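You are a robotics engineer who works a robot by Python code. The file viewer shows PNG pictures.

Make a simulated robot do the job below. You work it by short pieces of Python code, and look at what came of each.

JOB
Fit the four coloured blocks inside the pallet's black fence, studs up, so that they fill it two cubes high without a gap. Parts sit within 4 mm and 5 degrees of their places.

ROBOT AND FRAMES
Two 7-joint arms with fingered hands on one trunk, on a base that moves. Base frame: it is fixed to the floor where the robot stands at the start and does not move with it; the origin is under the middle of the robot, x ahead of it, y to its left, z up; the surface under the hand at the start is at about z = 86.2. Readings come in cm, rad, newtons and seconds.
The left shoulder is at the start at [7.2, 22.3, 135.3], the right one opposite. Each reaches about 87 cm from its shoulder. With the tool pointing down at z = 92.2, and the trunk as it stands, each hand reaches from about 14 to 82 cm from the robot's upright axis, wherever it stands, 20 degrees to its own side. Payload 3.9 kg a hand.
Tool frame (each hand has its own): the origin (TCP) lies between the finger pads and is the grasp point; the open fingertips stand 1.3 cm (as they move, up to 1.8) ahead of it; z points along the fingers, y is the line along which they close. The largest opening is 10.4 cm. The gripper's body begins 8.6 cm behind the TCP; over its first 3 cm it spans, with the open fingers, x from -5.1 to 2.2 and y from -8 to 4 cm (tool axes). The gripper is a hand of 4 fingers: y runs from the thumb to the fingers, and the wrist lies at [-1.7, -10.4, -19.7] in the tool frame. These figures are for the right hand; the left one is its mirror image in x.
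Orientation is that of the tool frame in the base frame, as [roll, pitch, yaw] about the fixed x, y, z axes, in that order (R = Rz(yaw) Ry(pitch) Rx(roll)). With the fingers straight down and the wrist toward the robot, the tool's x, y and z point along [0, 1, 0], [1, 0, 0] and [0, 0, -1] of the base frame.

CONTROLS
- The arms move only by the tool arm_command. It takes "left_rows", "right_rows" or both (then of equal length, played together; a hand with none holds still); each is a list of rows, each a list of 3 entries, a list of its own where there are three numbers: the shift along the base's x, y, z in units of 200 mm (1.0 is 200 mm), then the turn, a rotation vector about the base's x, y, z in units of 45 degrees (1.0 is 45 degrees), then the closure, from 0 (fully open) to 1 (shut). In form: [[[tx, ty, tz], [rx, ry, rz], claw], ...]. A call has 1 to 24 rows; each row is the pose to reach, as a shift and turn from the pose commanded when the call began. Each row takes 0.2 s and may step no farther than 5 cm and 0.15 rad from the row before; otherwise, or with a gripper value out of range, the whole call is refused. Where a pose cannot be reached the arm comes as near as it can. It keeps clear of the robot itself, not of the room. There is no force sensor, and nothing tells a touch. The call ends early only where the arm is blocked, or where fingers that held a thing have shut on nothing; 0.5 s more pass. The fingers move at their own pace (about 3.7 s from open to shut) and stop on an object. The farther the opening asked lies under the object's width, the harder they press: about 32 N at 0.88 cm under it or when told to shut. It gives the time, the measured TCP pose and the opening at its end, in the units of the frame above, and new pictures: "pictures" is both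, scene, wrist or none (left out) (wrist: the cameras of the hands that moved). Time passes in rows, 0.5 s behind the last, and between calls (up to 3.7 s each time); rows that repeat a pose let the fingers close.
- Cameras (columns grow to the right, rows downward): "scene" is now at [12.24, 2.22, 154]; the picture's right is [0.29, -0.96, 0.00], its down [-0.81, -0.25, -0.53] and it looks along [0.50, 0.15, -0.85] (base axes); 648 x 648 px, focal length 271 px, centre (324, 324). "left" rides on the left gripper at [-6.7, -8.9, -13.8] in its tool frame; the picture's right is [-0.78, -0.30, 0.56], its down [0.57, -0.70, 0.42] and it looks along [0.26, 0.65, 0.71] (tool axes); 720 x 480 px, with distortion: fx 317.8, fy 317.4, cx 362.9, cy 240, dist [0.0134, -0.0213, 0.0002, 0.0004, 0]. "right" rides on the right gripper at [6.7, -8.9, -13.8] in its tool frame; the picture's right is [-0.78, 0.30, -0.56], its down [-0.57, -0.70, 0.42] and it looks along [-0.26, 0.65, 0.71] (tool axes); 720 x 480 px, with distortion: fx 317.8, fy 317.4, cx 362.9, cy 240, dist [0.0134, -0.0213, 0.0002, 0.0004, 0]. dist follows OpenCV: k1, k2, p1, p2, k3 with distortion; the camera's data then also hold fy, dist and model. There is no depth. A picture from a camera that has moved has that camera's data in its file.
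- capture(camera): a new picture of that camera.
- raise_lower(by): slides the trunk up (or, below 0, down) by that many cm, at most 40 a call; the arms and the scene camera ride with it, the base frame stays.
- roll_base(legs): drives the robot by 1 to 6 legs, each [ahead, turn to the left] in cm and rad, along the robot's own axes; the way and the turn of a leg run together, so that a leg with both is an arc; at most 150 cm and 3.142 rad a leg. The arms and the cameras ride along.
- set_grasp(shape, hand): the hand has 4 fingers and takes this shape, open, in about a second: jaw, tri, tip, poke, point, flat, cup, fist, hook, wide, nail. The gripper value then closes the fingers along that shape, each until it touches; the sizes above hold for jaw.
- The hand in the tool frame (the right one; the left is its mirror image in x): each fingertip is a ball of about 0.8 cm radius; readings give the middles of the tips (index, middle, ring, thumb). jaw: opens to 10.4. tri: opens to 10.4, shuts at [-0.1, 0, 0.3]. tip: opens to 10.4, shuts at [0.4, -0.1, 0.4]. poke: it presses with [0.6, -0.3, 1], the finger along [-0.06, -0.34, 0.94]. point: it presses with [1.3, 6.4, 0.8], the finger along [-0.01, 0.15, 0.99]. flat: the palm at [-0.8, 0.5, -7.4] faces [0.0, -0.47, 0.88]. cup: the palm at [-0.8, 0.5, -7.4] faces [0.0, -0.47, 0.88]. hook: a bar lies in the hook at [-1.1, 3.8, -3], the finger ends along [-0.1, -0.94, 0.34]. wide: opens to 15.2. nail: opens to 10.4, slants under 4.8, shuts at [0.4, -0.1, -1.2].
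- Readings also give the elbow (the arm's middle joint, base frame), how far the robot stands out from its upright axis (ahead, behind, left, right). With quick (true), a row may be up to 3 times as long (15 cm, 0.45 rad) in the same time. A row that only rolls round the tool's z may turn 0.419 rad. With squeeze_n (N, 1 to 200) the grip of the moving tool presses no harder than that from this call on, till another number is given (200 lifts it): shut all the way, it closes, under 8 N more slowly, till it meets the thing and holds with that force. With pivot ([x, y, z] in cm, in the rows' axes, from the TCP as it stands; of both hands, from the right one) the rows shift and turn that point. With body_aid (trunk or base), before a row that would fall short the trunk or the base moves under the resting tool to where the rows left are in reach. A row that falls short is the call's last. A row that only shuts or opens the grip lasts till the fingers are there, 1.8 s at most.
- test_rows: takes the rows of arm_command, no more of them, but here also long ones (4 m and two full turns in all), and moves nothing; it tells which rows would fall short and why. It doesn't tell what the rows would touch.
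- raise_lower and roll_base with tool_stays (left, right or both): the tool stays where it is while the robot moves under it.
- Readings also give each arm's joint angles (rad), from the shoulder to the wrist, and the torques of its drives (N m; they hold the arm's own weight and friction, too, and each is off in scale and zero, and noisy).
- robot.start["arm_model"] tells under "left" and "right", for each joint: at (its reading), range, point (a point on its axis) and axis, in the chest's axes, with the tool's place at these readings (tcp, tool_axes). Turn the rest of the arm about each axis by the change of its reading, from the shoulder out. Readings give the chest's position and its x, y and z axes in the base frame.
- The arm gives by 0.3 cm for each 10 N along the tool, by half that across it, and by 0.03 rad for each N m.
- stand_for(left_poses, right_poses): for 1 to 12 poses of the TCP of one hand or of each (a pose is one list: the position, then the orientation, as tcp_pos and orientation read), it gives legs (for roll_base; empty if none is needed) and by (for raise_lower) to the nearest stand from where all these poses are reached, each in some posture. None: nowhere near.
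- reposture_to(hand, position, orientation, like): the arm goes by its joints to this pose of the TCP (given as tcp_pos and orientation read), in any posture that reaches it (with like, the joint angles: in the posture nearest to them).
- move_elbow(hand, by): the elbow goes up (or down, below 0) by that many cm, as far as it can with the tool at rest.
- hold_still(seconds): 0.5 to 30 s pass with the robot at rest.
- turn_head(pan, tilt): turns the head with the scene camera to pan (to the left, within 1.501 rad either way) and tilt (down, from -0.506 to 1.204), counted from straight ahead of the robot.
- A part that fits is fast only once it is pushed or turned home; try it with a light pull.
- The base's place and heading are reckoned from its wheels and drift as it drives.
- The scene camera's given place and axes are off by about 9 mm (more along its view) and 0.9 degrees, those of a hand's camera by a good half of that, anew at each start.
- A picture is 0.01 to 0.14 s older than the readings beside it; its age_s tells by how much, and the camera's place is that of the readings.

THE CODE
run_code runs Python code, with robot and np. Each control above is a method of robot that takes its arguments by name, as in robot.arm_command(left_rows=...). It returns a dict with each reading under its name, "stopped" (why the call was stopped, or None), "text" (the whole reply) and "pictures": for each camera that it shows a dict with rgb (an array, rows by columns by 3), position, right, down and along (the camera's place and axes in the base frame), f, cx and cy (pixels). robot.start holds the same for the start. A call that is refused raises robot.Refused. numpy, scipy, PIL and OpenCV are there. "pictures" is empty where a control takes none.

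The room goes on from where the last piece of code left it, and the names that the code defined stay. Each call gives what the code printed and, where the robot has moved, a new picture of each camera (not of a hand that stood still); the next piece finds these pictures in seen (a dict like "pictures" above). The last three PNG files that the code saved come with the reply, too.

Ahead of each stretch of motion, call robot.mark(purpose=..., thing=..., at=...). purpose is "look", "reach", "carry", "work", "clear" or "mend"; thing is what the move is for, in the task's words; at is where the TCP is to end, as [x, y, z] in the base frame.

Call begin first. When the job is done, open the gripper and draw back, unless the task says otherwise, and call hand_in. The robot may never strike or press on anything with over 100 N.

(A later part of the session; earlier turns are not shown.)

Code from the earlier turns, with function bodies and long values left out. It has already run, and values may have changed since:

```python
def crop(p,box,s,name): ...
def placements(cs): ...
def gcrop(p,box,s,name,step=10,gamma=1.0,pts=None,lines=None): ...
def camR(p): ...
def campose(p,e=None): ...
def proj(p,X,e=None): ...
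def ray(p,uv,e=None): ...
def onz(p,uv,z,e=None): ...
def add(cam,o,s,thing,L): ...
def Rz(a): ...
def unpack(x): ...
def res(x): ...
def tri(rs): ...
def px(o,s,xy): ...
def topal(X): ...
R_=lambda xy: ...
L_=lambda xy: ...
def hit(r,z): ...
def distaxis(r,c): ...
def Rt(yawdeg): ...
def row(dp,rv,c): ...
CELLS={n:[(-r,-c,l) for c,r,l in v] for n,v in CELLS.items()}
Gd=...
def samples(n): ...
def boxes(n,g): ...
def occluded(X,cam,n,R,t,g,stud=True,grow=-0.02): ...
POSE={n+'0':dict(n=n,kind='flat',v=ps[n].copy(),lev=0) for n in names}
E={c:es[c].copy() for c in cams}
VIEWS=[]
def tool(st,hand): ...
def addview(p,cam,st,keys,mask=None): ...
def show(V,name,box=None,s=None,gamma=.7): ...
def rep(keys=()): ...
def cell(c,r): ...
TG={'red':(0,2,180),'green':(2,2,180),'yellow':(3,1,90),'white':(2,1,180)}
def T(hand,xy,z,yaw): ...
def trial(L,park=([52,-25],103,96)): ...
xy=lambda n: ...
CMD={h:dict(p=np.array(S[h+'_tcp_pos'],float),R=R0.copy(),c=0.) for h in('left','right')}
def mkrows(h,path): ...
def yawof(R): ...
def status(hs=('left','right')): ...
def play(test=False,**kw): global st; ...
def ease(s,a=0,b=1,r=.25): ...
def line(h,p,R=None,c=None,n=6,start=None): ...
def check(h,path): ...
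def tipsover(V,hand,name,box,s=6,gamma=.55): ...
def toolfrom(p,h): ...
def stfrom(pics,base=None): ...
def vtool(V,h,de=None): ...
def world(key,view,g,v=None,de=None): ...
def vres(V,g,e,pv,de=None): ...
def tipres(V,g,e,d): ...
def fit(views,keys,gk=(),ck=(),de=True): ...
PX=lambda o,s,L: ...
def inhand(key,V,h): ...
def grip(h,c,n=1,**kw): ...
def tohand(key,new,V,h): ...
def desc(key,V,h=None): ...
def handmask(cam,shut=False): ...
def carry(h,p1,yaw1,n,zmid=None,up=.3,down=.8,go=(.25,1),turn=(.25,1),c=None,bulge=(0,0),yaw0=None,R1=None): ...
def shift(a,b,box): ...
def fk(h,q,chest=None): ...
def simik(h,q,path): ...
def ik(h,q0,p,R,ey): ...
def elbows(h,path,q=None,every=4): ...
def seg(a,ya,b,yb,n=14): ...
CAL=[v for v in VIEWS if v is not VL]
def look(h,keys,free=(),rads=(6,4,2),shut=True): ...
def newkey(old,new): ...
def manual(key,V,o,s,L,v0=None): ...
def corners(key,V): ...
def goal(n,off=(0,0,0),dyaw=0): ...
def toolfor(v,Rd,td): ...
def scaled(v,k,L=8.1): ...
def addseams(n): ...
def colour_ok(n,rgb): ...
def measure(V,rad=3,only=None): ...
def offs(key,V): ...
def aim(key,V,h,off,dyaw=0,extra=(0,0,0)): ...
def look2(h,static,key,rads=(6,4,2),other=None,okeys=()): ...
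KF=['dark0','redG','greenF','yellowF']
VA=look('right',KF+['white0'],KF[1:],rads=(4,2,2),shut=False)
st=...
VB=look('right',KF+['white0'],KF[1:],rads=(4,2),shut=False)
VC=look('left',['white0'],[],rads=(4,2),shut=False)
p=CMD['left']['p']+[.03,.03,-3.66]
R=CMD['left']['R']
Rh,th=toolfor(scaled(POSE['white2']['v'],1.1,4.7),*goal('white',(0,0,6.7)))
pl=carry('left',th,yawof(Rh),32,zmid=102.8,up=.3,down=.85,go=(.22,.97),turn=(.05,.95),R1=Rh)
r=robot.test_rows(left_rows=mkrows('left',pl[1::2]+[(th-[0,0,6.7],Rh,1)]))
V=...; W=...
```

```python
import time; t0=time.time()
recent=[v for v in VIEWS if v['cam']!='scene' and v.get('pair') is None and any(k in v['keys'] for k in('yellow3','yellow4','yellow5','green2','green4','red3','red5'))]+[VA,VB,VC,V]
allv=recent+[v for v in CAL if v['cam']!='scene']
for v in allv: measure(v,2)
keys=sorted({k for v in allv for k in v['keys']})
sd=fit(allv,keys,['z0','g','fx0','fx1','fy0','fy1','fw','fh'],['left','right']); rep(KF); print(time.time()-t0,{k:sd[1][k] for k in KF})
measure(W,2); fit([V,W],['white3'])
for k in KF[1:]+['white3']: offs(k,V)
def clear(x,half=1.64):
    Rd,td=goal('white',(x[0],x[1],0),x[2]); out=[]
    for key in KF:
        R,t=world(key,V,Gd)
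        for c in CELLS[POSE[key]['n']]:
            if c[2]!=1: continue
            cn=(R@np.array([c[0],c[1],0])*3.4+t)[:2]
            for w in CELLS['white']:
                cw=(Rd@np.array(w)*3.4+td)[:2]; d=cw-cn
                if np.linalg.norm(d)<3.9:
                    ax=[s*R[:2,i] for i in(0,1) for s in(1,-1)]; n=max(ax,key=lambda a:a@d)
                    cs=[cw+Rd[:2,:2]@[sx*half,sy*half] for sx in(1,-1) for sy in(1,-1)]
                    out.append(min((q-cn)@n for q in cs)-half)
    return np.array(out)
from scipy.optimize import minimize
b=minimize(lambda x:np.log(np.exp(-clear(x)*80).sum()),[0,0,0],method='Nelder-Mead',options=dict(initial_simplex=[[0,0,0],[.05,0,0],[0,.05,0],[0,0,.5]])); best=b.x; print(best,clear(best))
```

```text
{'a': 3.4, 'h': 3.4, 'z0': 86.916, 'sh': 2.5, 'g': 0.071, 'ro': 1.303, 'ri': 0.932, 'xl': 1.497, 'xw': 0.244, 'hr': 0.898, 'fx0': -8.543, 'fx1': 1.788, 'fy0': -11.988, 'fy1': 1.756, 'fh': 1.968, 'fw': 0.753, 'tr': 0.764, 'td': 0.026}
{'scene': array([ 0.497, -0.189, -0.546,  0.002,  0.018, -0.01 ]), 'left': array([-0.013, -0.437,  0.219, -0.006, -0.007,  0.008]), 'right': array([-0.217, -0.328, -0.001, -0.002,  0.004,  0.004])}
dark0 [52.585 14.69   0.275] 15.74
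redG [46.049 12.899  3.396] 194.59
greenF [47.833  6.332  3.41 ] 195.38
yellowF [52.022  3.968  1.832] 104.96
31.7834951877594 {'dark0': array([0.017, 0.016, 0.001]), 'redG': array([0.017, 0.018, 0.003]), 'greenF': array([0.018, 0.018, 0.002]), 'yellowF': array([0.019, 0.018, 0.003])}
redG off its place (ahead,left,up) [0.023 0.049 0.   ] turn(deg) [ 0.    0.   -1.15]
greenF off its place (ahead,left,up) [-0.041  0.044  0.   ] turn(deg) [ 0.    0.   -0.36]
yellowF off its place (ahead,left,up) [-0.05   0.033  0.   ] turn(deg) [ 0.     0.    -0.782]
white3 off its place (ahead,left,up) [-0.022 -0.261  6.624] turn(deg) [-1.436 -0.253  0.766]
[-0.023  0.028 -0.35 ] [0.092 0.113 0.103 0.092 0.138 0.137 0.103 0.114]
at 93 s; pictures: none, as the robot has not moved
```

```python
p,R=aim('white3',V,'left',(best[0],best[1],3.8),dyaw=best[2])
play(left=line('left',p,R,n=7)); print(st['left_elbow'])
newkey('white3','white4'); V,W=look2('left',KF,'white4',other='right'); show(V,'a.png',(300,180,560,440)); show(W,'b.png',(170,0,330,140))
```

```text
t 94.6 stopped None chest [0.13, -0.11, 135.27] [0.16, -0.19, 0.004]
left [51.35  6.91 99.07] yaw 58.32 err [-0.058 -0.099 -0.128] [-0.317  0.008  0.047] w 0.52 
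  tips [[-0.69, 0.73, 0.31], [1.07, 0.96, 0.39], [3.04, -0.4, -6.53], [-0.07, -1.13, 0.19]] 
  q [0.346, -0.024, -0.745, 1.546, -0.557, -1.974, 1.634] tau [9.3, -6.03, 3.42, 6.45, -1.33, -0.02, 0.19]
[18.64, 19.2, 108.55]
white4 off its place (ahead,left,up) [ 0.002 -0.077  3.857] turn(deg) [-0.347 -0.5   -0.69 ]
in hand [ 0.316 -0.102  1.598] [ -2.231   6.369 136.7  ] sd [0.033 0.019 0.034 0.006 0.006 0.004] de [ 0.025 -0.1   -0.015 -0.    -0.     0.   ] n 133 res 0.22903202099501024
at 95 s; pictures: scene, left, a.png, b.png
```

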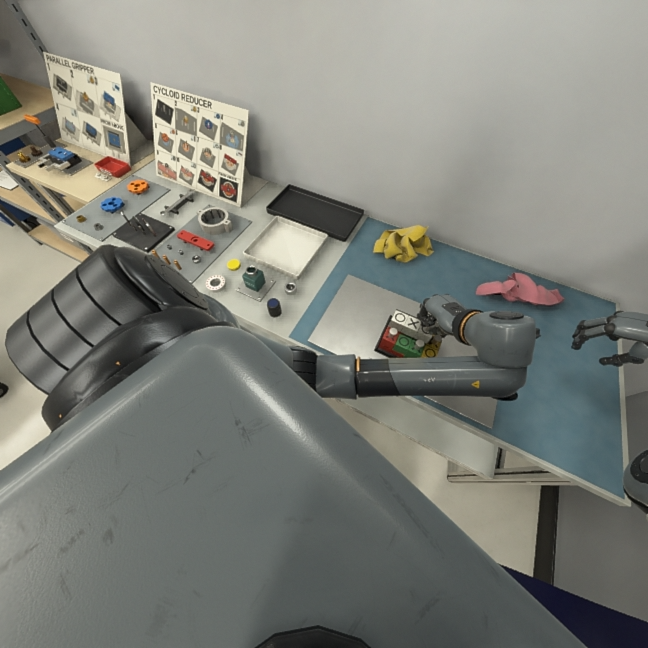

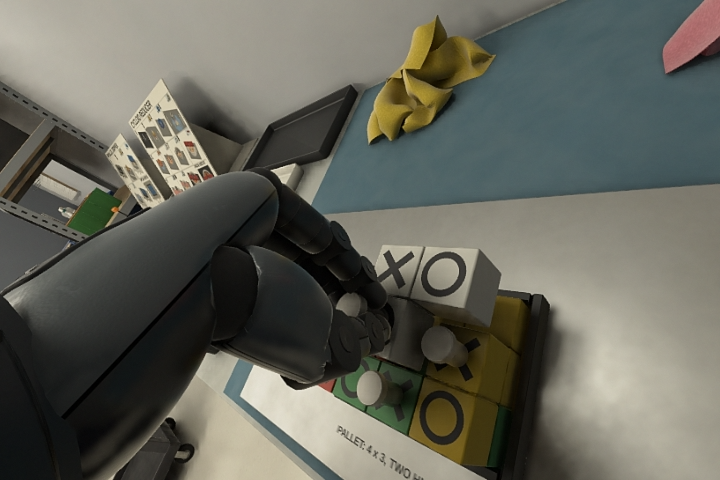

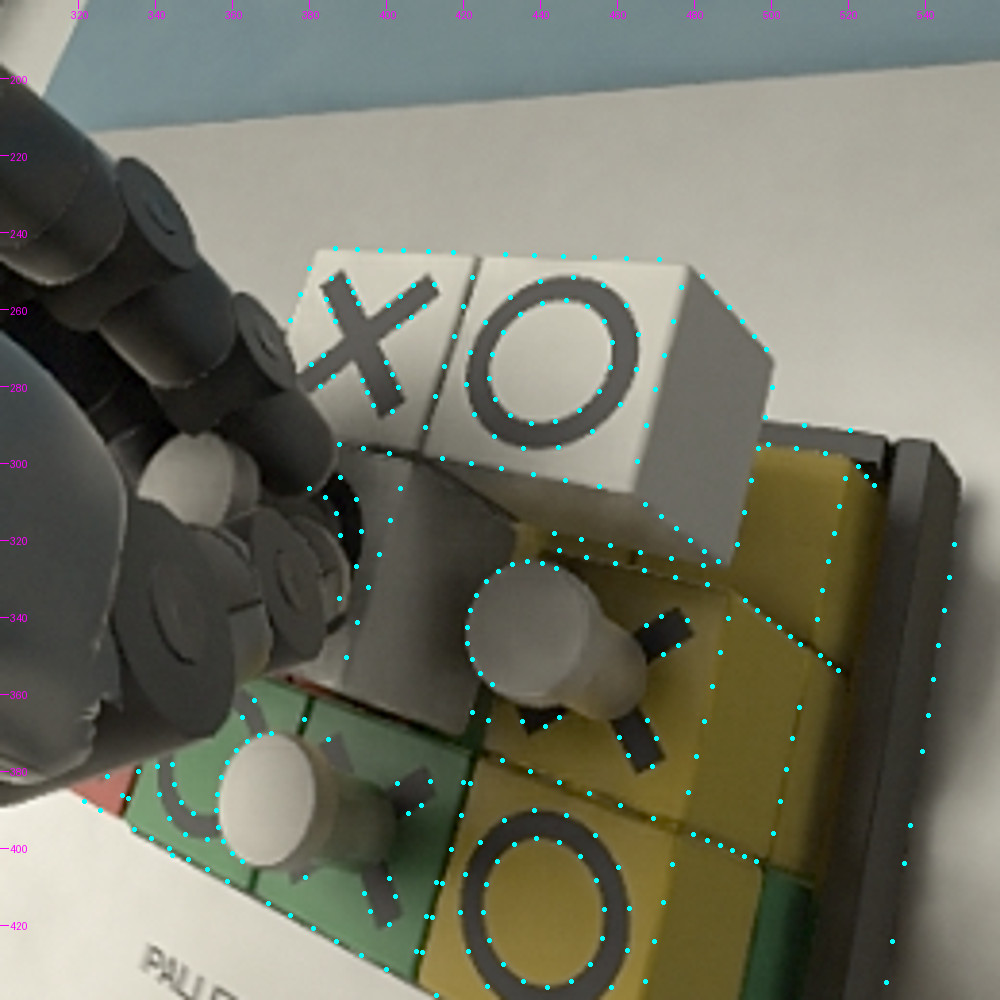

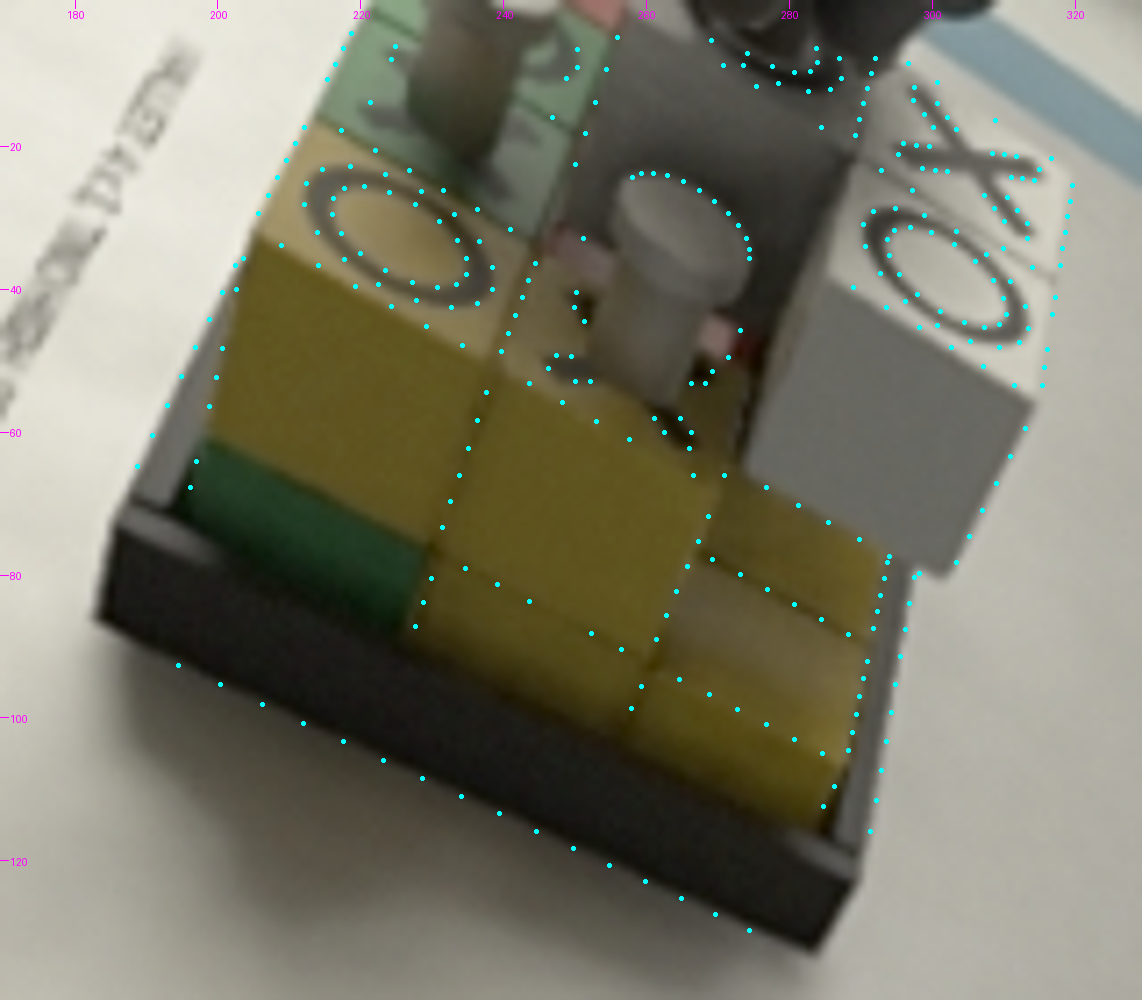

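```python
p,R=aim('white4',V,'left',(best[0],best[1]+.01,3.65),dyaw=best[2],extra=(-.2,-.2,0))
play(left=line('left',p,R,n=2)+line('left',p-[0,0,1.05],R,n=6,start=dict(p=p,R=R,c=1.)))
newkey('white4','white5'); V,W=look2('left',KF,'white5',other='right'); show(V,'a.png',(300,180,560,440)); show(W,'b.png',(170,0,330,140))
```

```text
t 96.7 stopped None chest [0.12, -0.11, 135.27] [0.16, -0.19, 0.004]
left [51.38  6.99 98.07] yaw 58.26 err [-0.002 -0.118  0.13 ] [-0.012  0.059 -0.296] w 0.52 
  tips [[-0.75, 0.61, 0.3], [1.17, 1.06, 0.33], [3.04, -0.4, -6.53], [-0.1, -1.23, 0.16]] 
  q [0.339, -0.026, -0.747, 1.518, -0.555, -1.953, 1.646] tau [9.57, -6.73, 3.53, 6.42, -1.32, -0.02, 0.17]
white5 off its place (ahead,left,up) [ 0.016 -0.017  2.666] turn(deg) [-0.264 -0.25  -0.139]
in hand [ 0.31 -0.11  1.63] [ -2.555   6.561 137.245] sd [0.033 0.019 0.035 0.006 0.006 0.004] de [-0.007 -0.099 -0.013  0.    -0.    -0.   ] n 126 res 0.19054858684315626
at 97 s; pictures: scene, left, a.png, b.png
```

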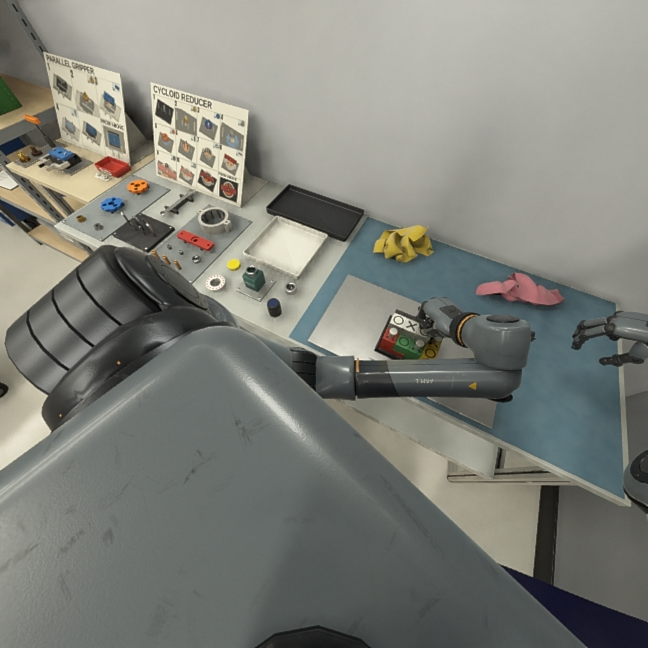

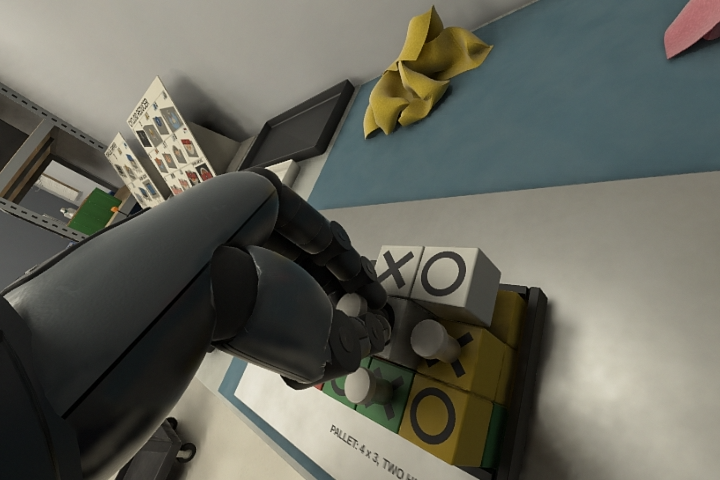

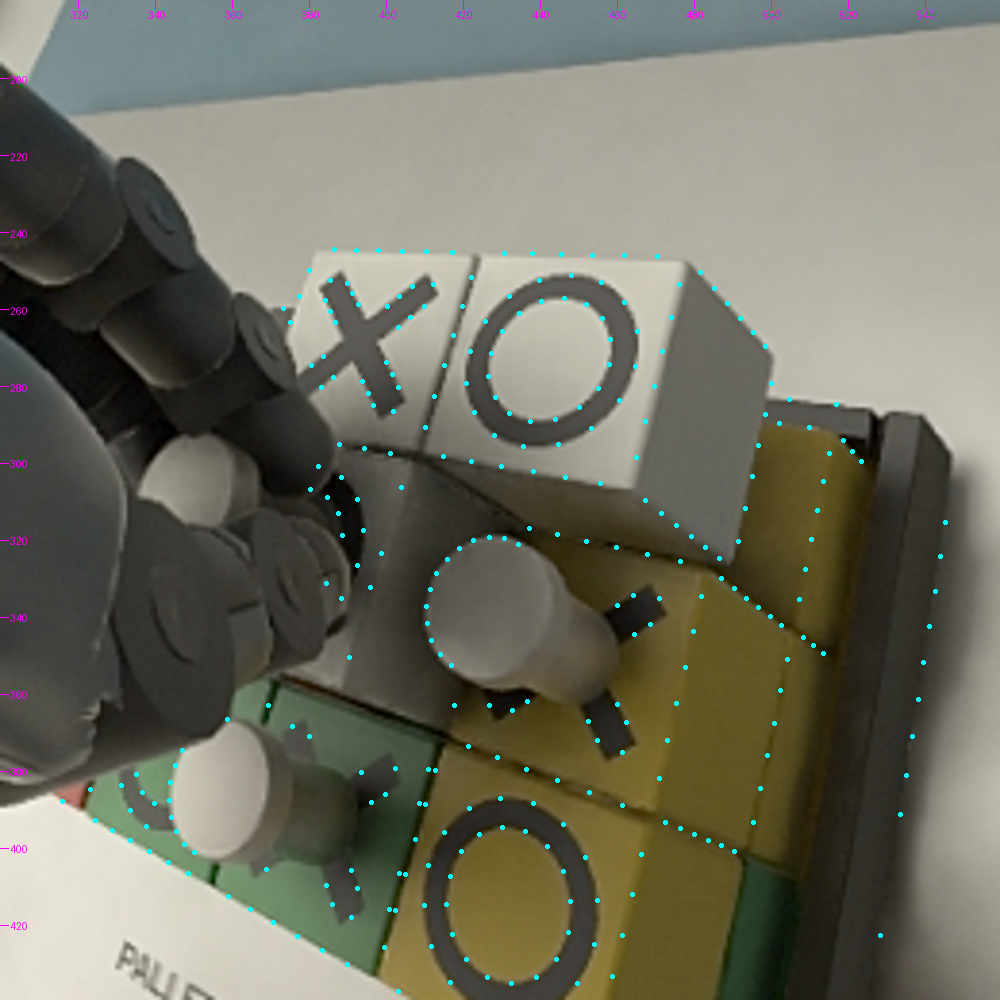

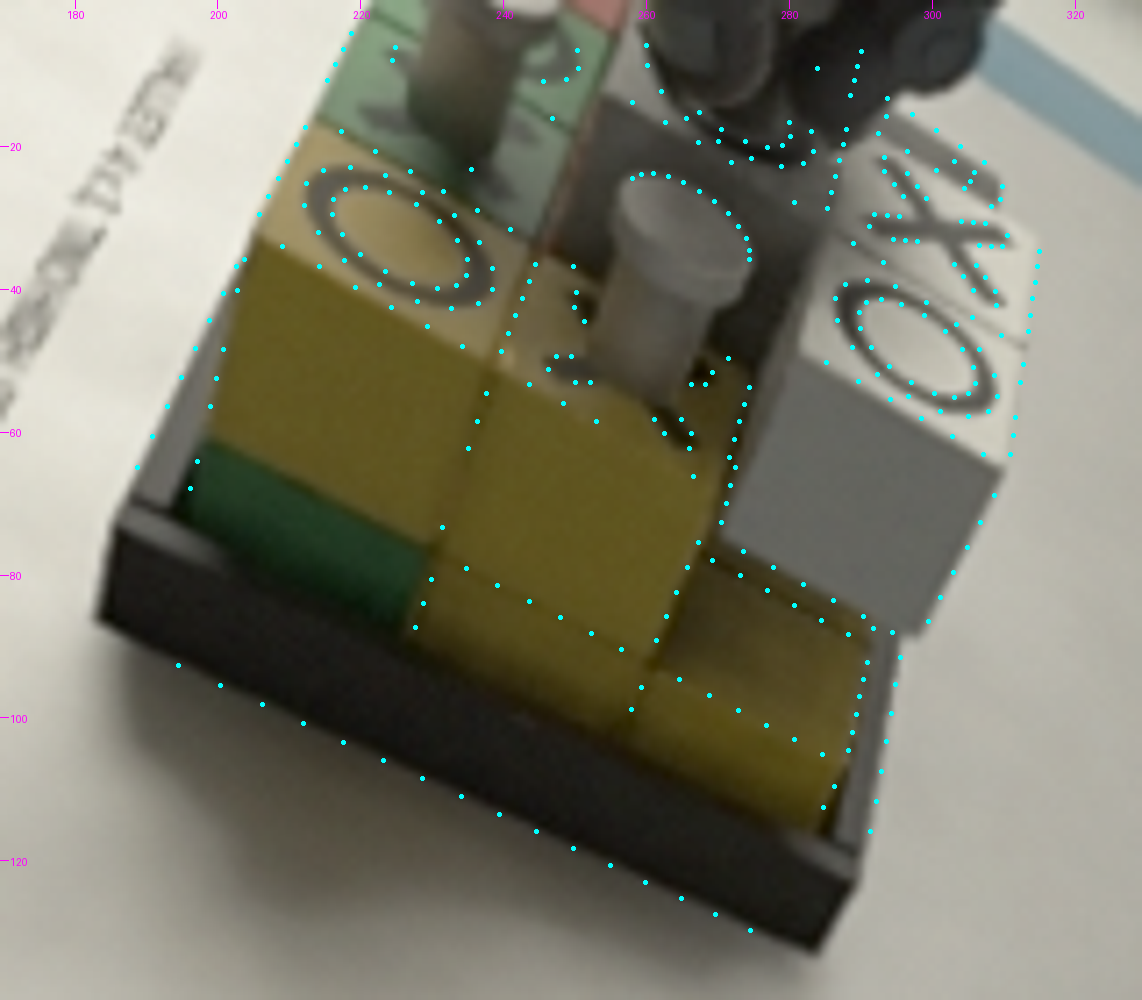

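```python
p,_=aim('white5',V,'left',(-.01,.01,-.06),dyaw=-.139,extra=(-.264,-.25,0))
play(left=line('left',p,n=9))
newkey('white5','white6'); V,W=look2('left',KF,'white6',other='right'); show(V,'a.png',(300,180,560,440)); show(W,'b.png',(170,0,330,140))
```

```text
t 98.7 stopped None chest [0.12, -0.15, 135.28] [0.16, -0.19, 0.004]
left [51.32  7.23 95.34] yaw 58.28 err [-0.029  0.103  0.126] [-0.121 -0.009 -0.294] w 0.53 
  tips [[-0.75, 0.61, 0.3], [1.11, 0.88, 0.42], [3.04, -0.4, -6.53], [0.0, -1.24, 0.22]] 
  q [0.312, -0.023, -0.757, 1.468, -0.555, -1.894, 1.688] tau [7.5, -5.03, 2.94, 5.99, -1.22, -0.28, 0.12]
white6 off its place (ahead,left,up) [-0.097  0.104 -0.   ] turn(deg) [-0.121  0.213 -0.785]
in hand [ 0.329 -0.135  1.626] [ -2.095   6.826 136.577] sd [0.038 0.024 0.045 0.007 0.007 0.004] de [-0.001 -0.121  0.072  0.     0.001 -0.   ] n 95 res 0.23593467735228868
at 99 s; pictures: scene, left, a.png, b.png
```

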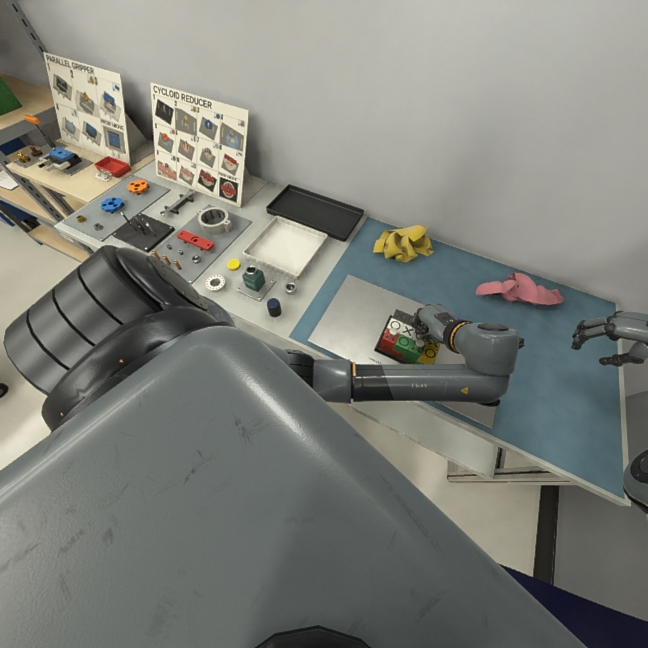

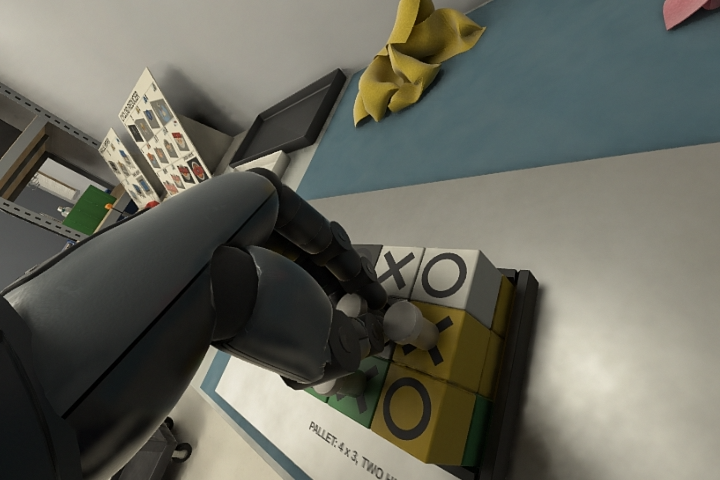

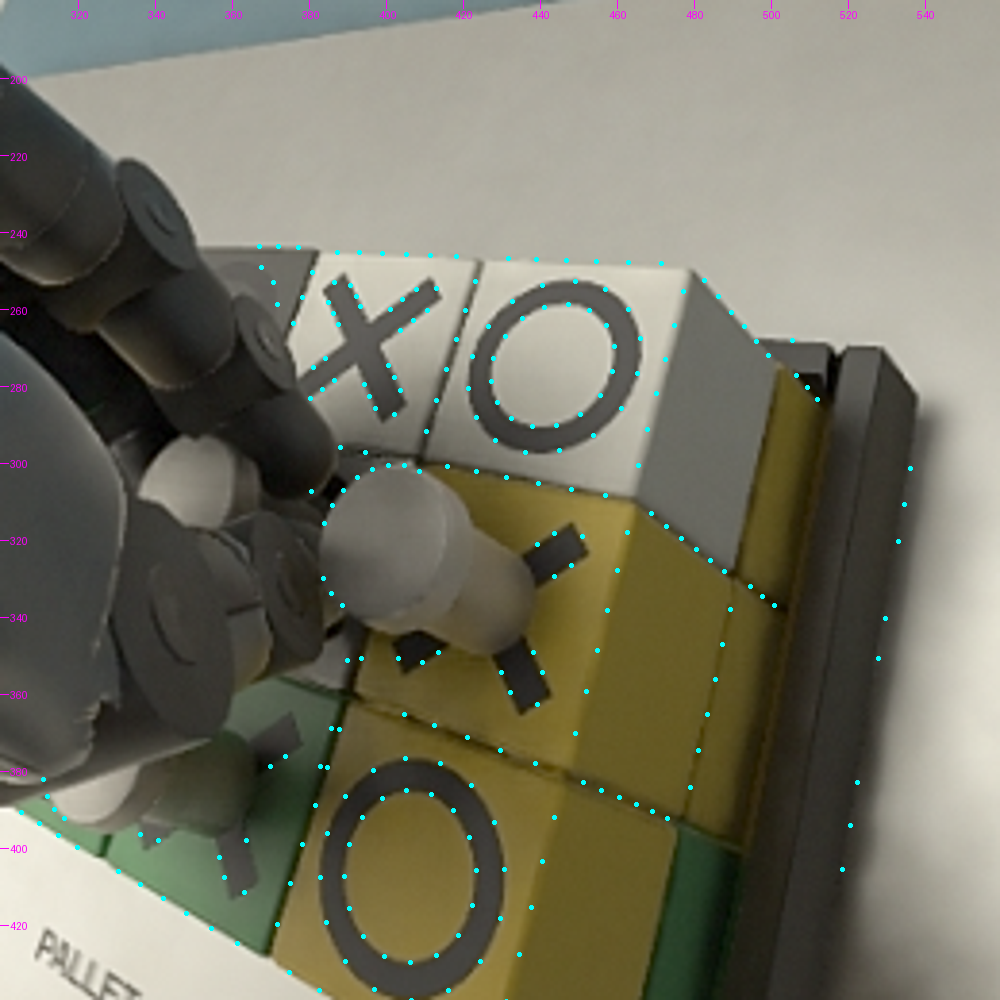

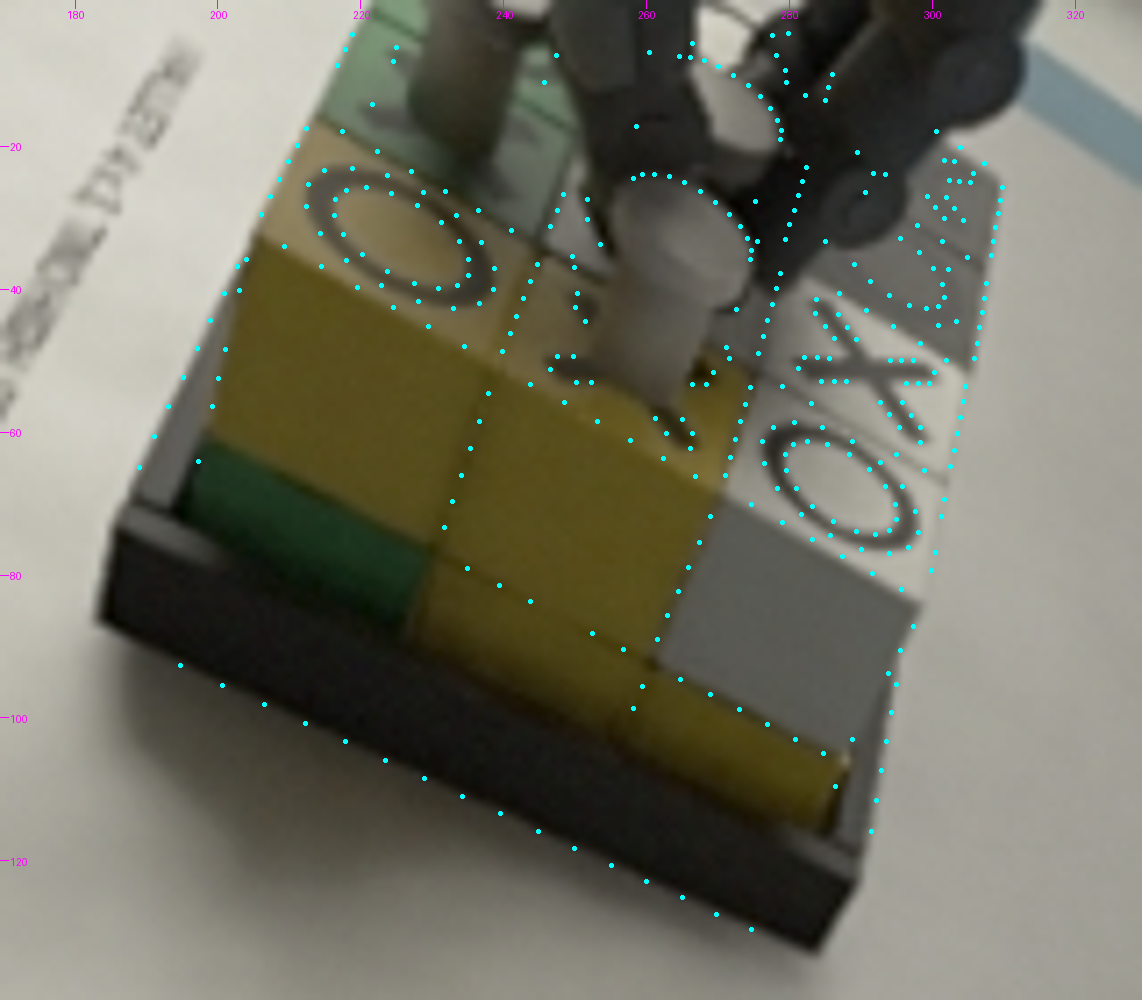

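```python
C=CMD['left']; p=C['p']+C['R']@[.05,0,0]
robot.mark(purpose='clear',thing='white block',at=[46,27,108])
play(left=[(C['p'],C['R'],.66)]*2+line('left',np.r_[p[:2],100.0],c=.66,n=7,start=dict(p=p,R=C['R'],c=.66)))
if not st['stopped']:
    pl=carry('left',[46,27,108],0,12,go=(0,1),turn=(0,1),c=0.0); check('left',pl)
    r=robot.test_rows(left_rows=mkrows('left',pl)); print(r['text'])
    if 'every row' in r['text']: play(left=pl)
```

```text
t 102.5 stopped None chest [0.1, -0.11, 135.27] [0.16, -0.19, 0.004]
left [51.38  7.3  99.81] yaw 58.26 err [ 0.073  0.147 -0.19 ] [-0.012  0.059 -0.296] w 3.63 
  tips [[-0.98, 2.6, 0.41], [1.09, 2.61, 0.39], [3.05, -0.71, -5.42], [-0.04, -2.61, 0.3]] 
  q [0.342, -0.031, -0.731, 1.559, -0.574, -1.984, 1.604] tau [7.87, -6.67, 2.87, 5.98, -0.97, -0.01, 0.13]
left 12 max step 2.4496305248121133 0.09766822239012364
every row is in reach
left fingertips at the last pose, as now bent (base frame): [[48.6, 26.1, 107.6], [48.6, 28.1, 107.6], [45.3, 30.0, 113.4], [43.4, 27.0, 107.7]]
t 105.4 stopped None chest [0.11, -0.1, 135.32] [0.16, -0.19, 0.004]
left [ 46.1   26.94 108.05] yaw -0.16 err [ 0.1  -0.06  0.05] [-0.401  0.035 -0.16 ] w 10.28 
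  tips [[-1.17, 5.67, 0.34], [1.05, 5.93, 0.43], [3.05, -0.71, -5.42], [-0.02, -5.94, 0.15]] 
  q [-0.12, 0.618, -0.131, 2.426, 0.36, -1.517, 0.506] tau [4.39, 6.66, 7.36, 5.42, -0.77, 0.52, 0.15]
at 105 s; pictures: scene, left
```

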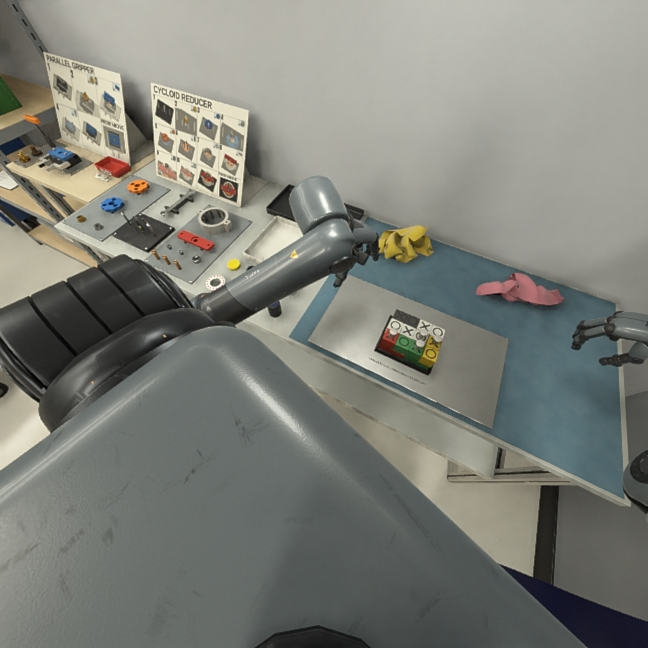

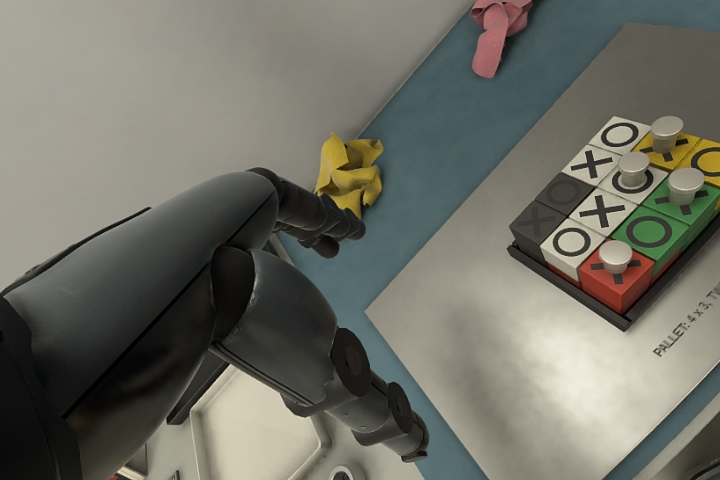

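```python
FK=[]
for n in TG:
    R,t=goal(n); POSE[n+'Z']=dict(n=n,kind='free',v=np.r_[t[:2],t[2]-Gd['z0'],0,0,np.arctan2(R[1,0],R[0,0])]); FK.append(n+'Z')
A=addview(seen['left'],'left',st,['dark0']+FK); B=addview(robot.capture(camera='right')['pictures']['right'],'right',st,['dark0']+FK)
for v in(A,B): measure(v,3)
fit([A,B],[])
for rad in(3,2):
    for v in(A,B): measure(v,rad)
    fit([A,B],FK)
for k in FK: offs(k,A)
gcrop(A['p'],(495,100,720,340),4.5,'a.png',step=0)
```

```text
redZ off its place (ahead,left,up) [ 0.088 -0.015  0.81 ] turn(deg) [-2.444 -1.505  0.153]
greenZ off its place (ahead,left,up) [-0.05   0.078 -0.021] turn(deg) [ 0.262  0.133 -0.046]
yellowZ off its place (ahead,left,up) [-0.055 -0.046 -0.006] turn(deg) [-0.059 -0.216  0.342]
whiteZ off its place (ahead,left,up) [-0.085  0.112 -0.012] turn(deg) [ 0.035  0.324 -0.908]
at 105 s; pictures: a.png
```

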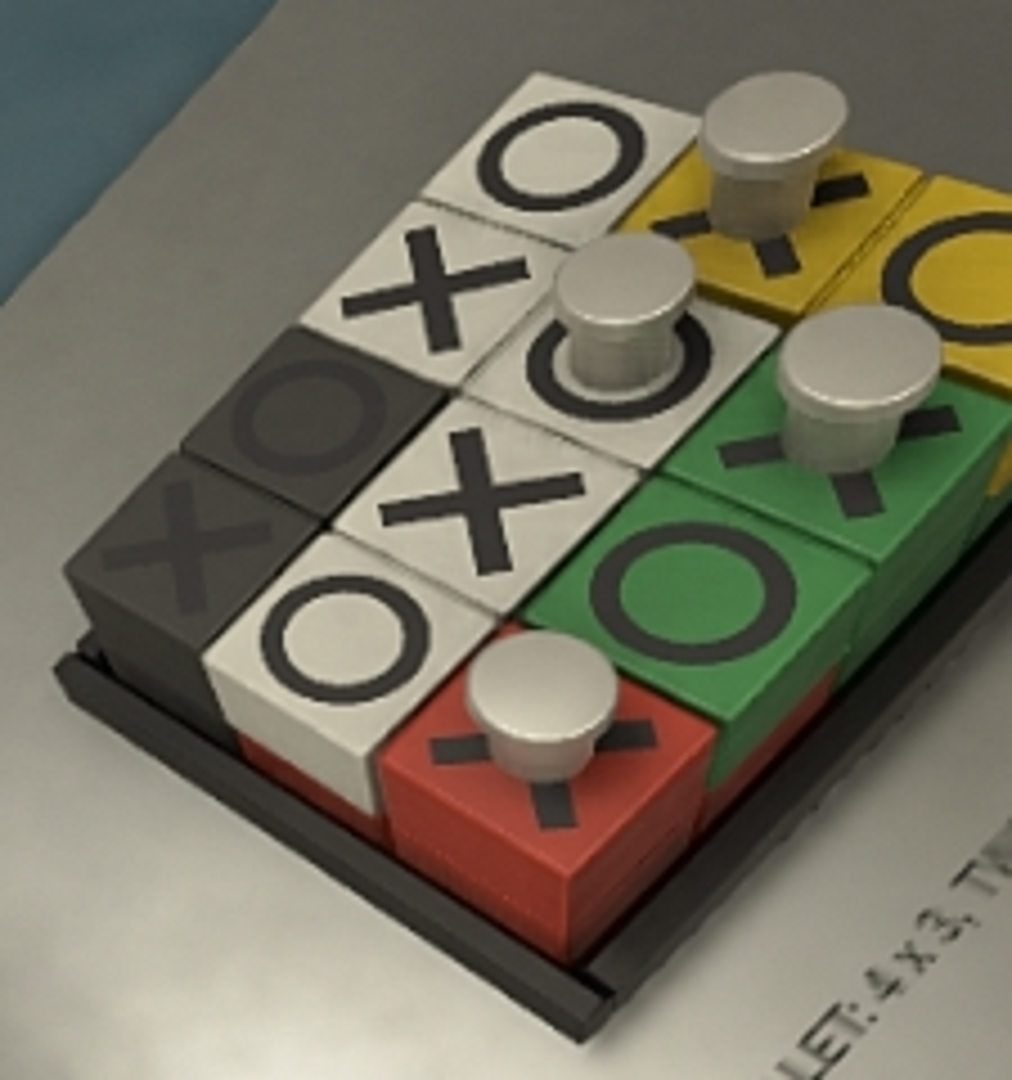

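```python
newkey('redG','redY')
Sx=addview(robot.capture(camera='scene')['pictures']['scene'],'scene',st,[])
for v in(A,B,Sx): v['keys']=['dark0','redY']+FK[1:]
for rad in(2,2):
    for v in(A,B,Sx): measure(v,rad)
    fit([A,B,Sx],['redY'])
offs('redY',A)
print('red residual px',np.median(abs(vres(dict(A,keys=['redY']),Gd,E['left']+A['de'],{}))),len(A['M']['redY']))
v_=POSE['redY']['v']; POSE['redZ']['v']=np.r_[v_[:2],0,0,0,v_[2]]
for v in(A,B,Sx): v['keys']=['dark0']+FK; measure(v,1.5)
sd=fit([A,B,Sx],['redZ']); offs('redZ',A); print(sd[1])
A['keys']=['dark0','redY']+FK[1:]; show(A,'a.png',(530,200,690,340))
```

```text
redY off its place (ahead,left,up) [0.042 0.041 0.   ] turn(deg) [ 0.     0.    -0.801]
red residual px 0.1511123604233863 57
redZ off its place (ahead,left,up) [ 0.027  0.053 -0.129] turn(deg) [ 0.414  0.321 -0.77 ]
{'redZ': array([0.109, 0.077, 0.171, 0.013, 0.018, 0.011])}
at 105 s; pictures: a.png
```

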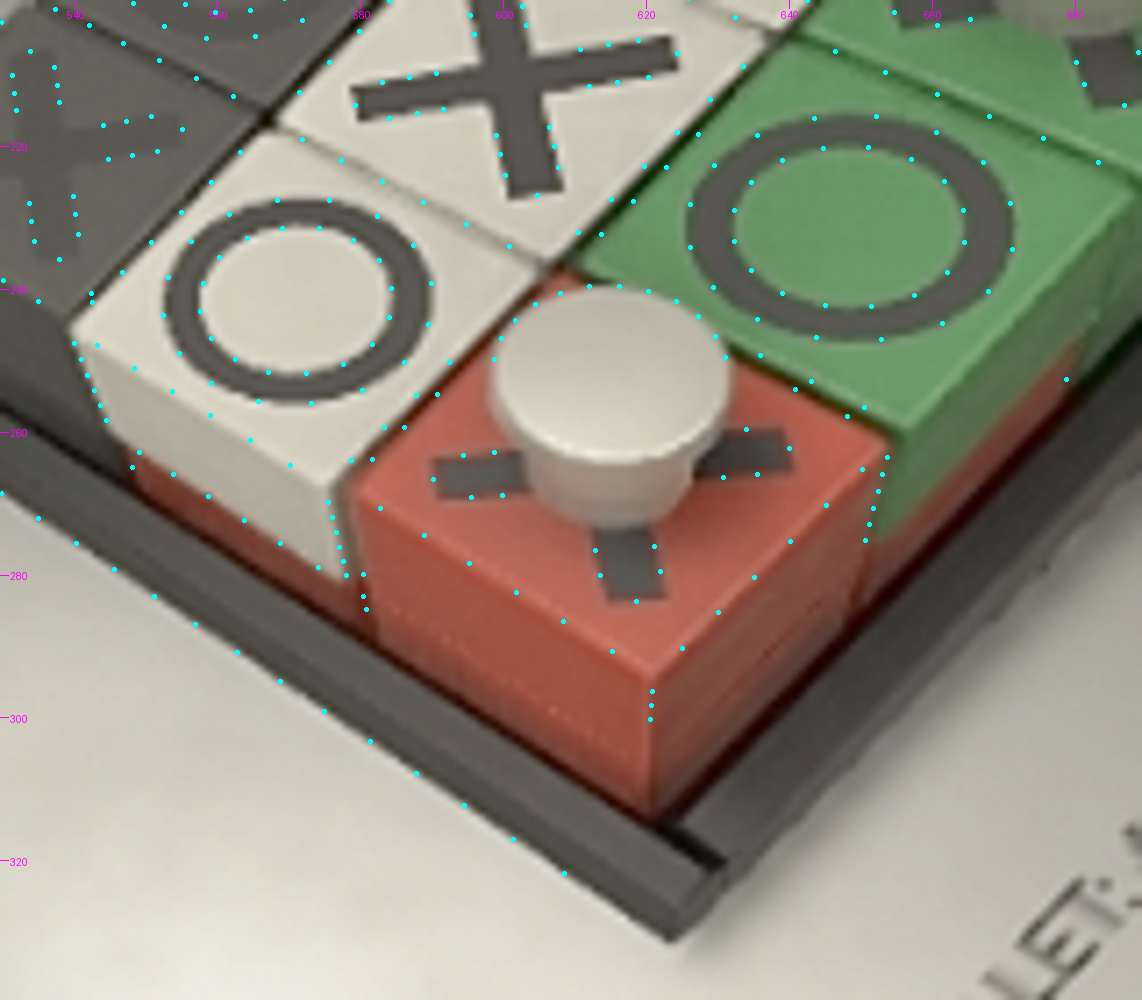

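Request:
hand_in()

```text
Handed in.
```

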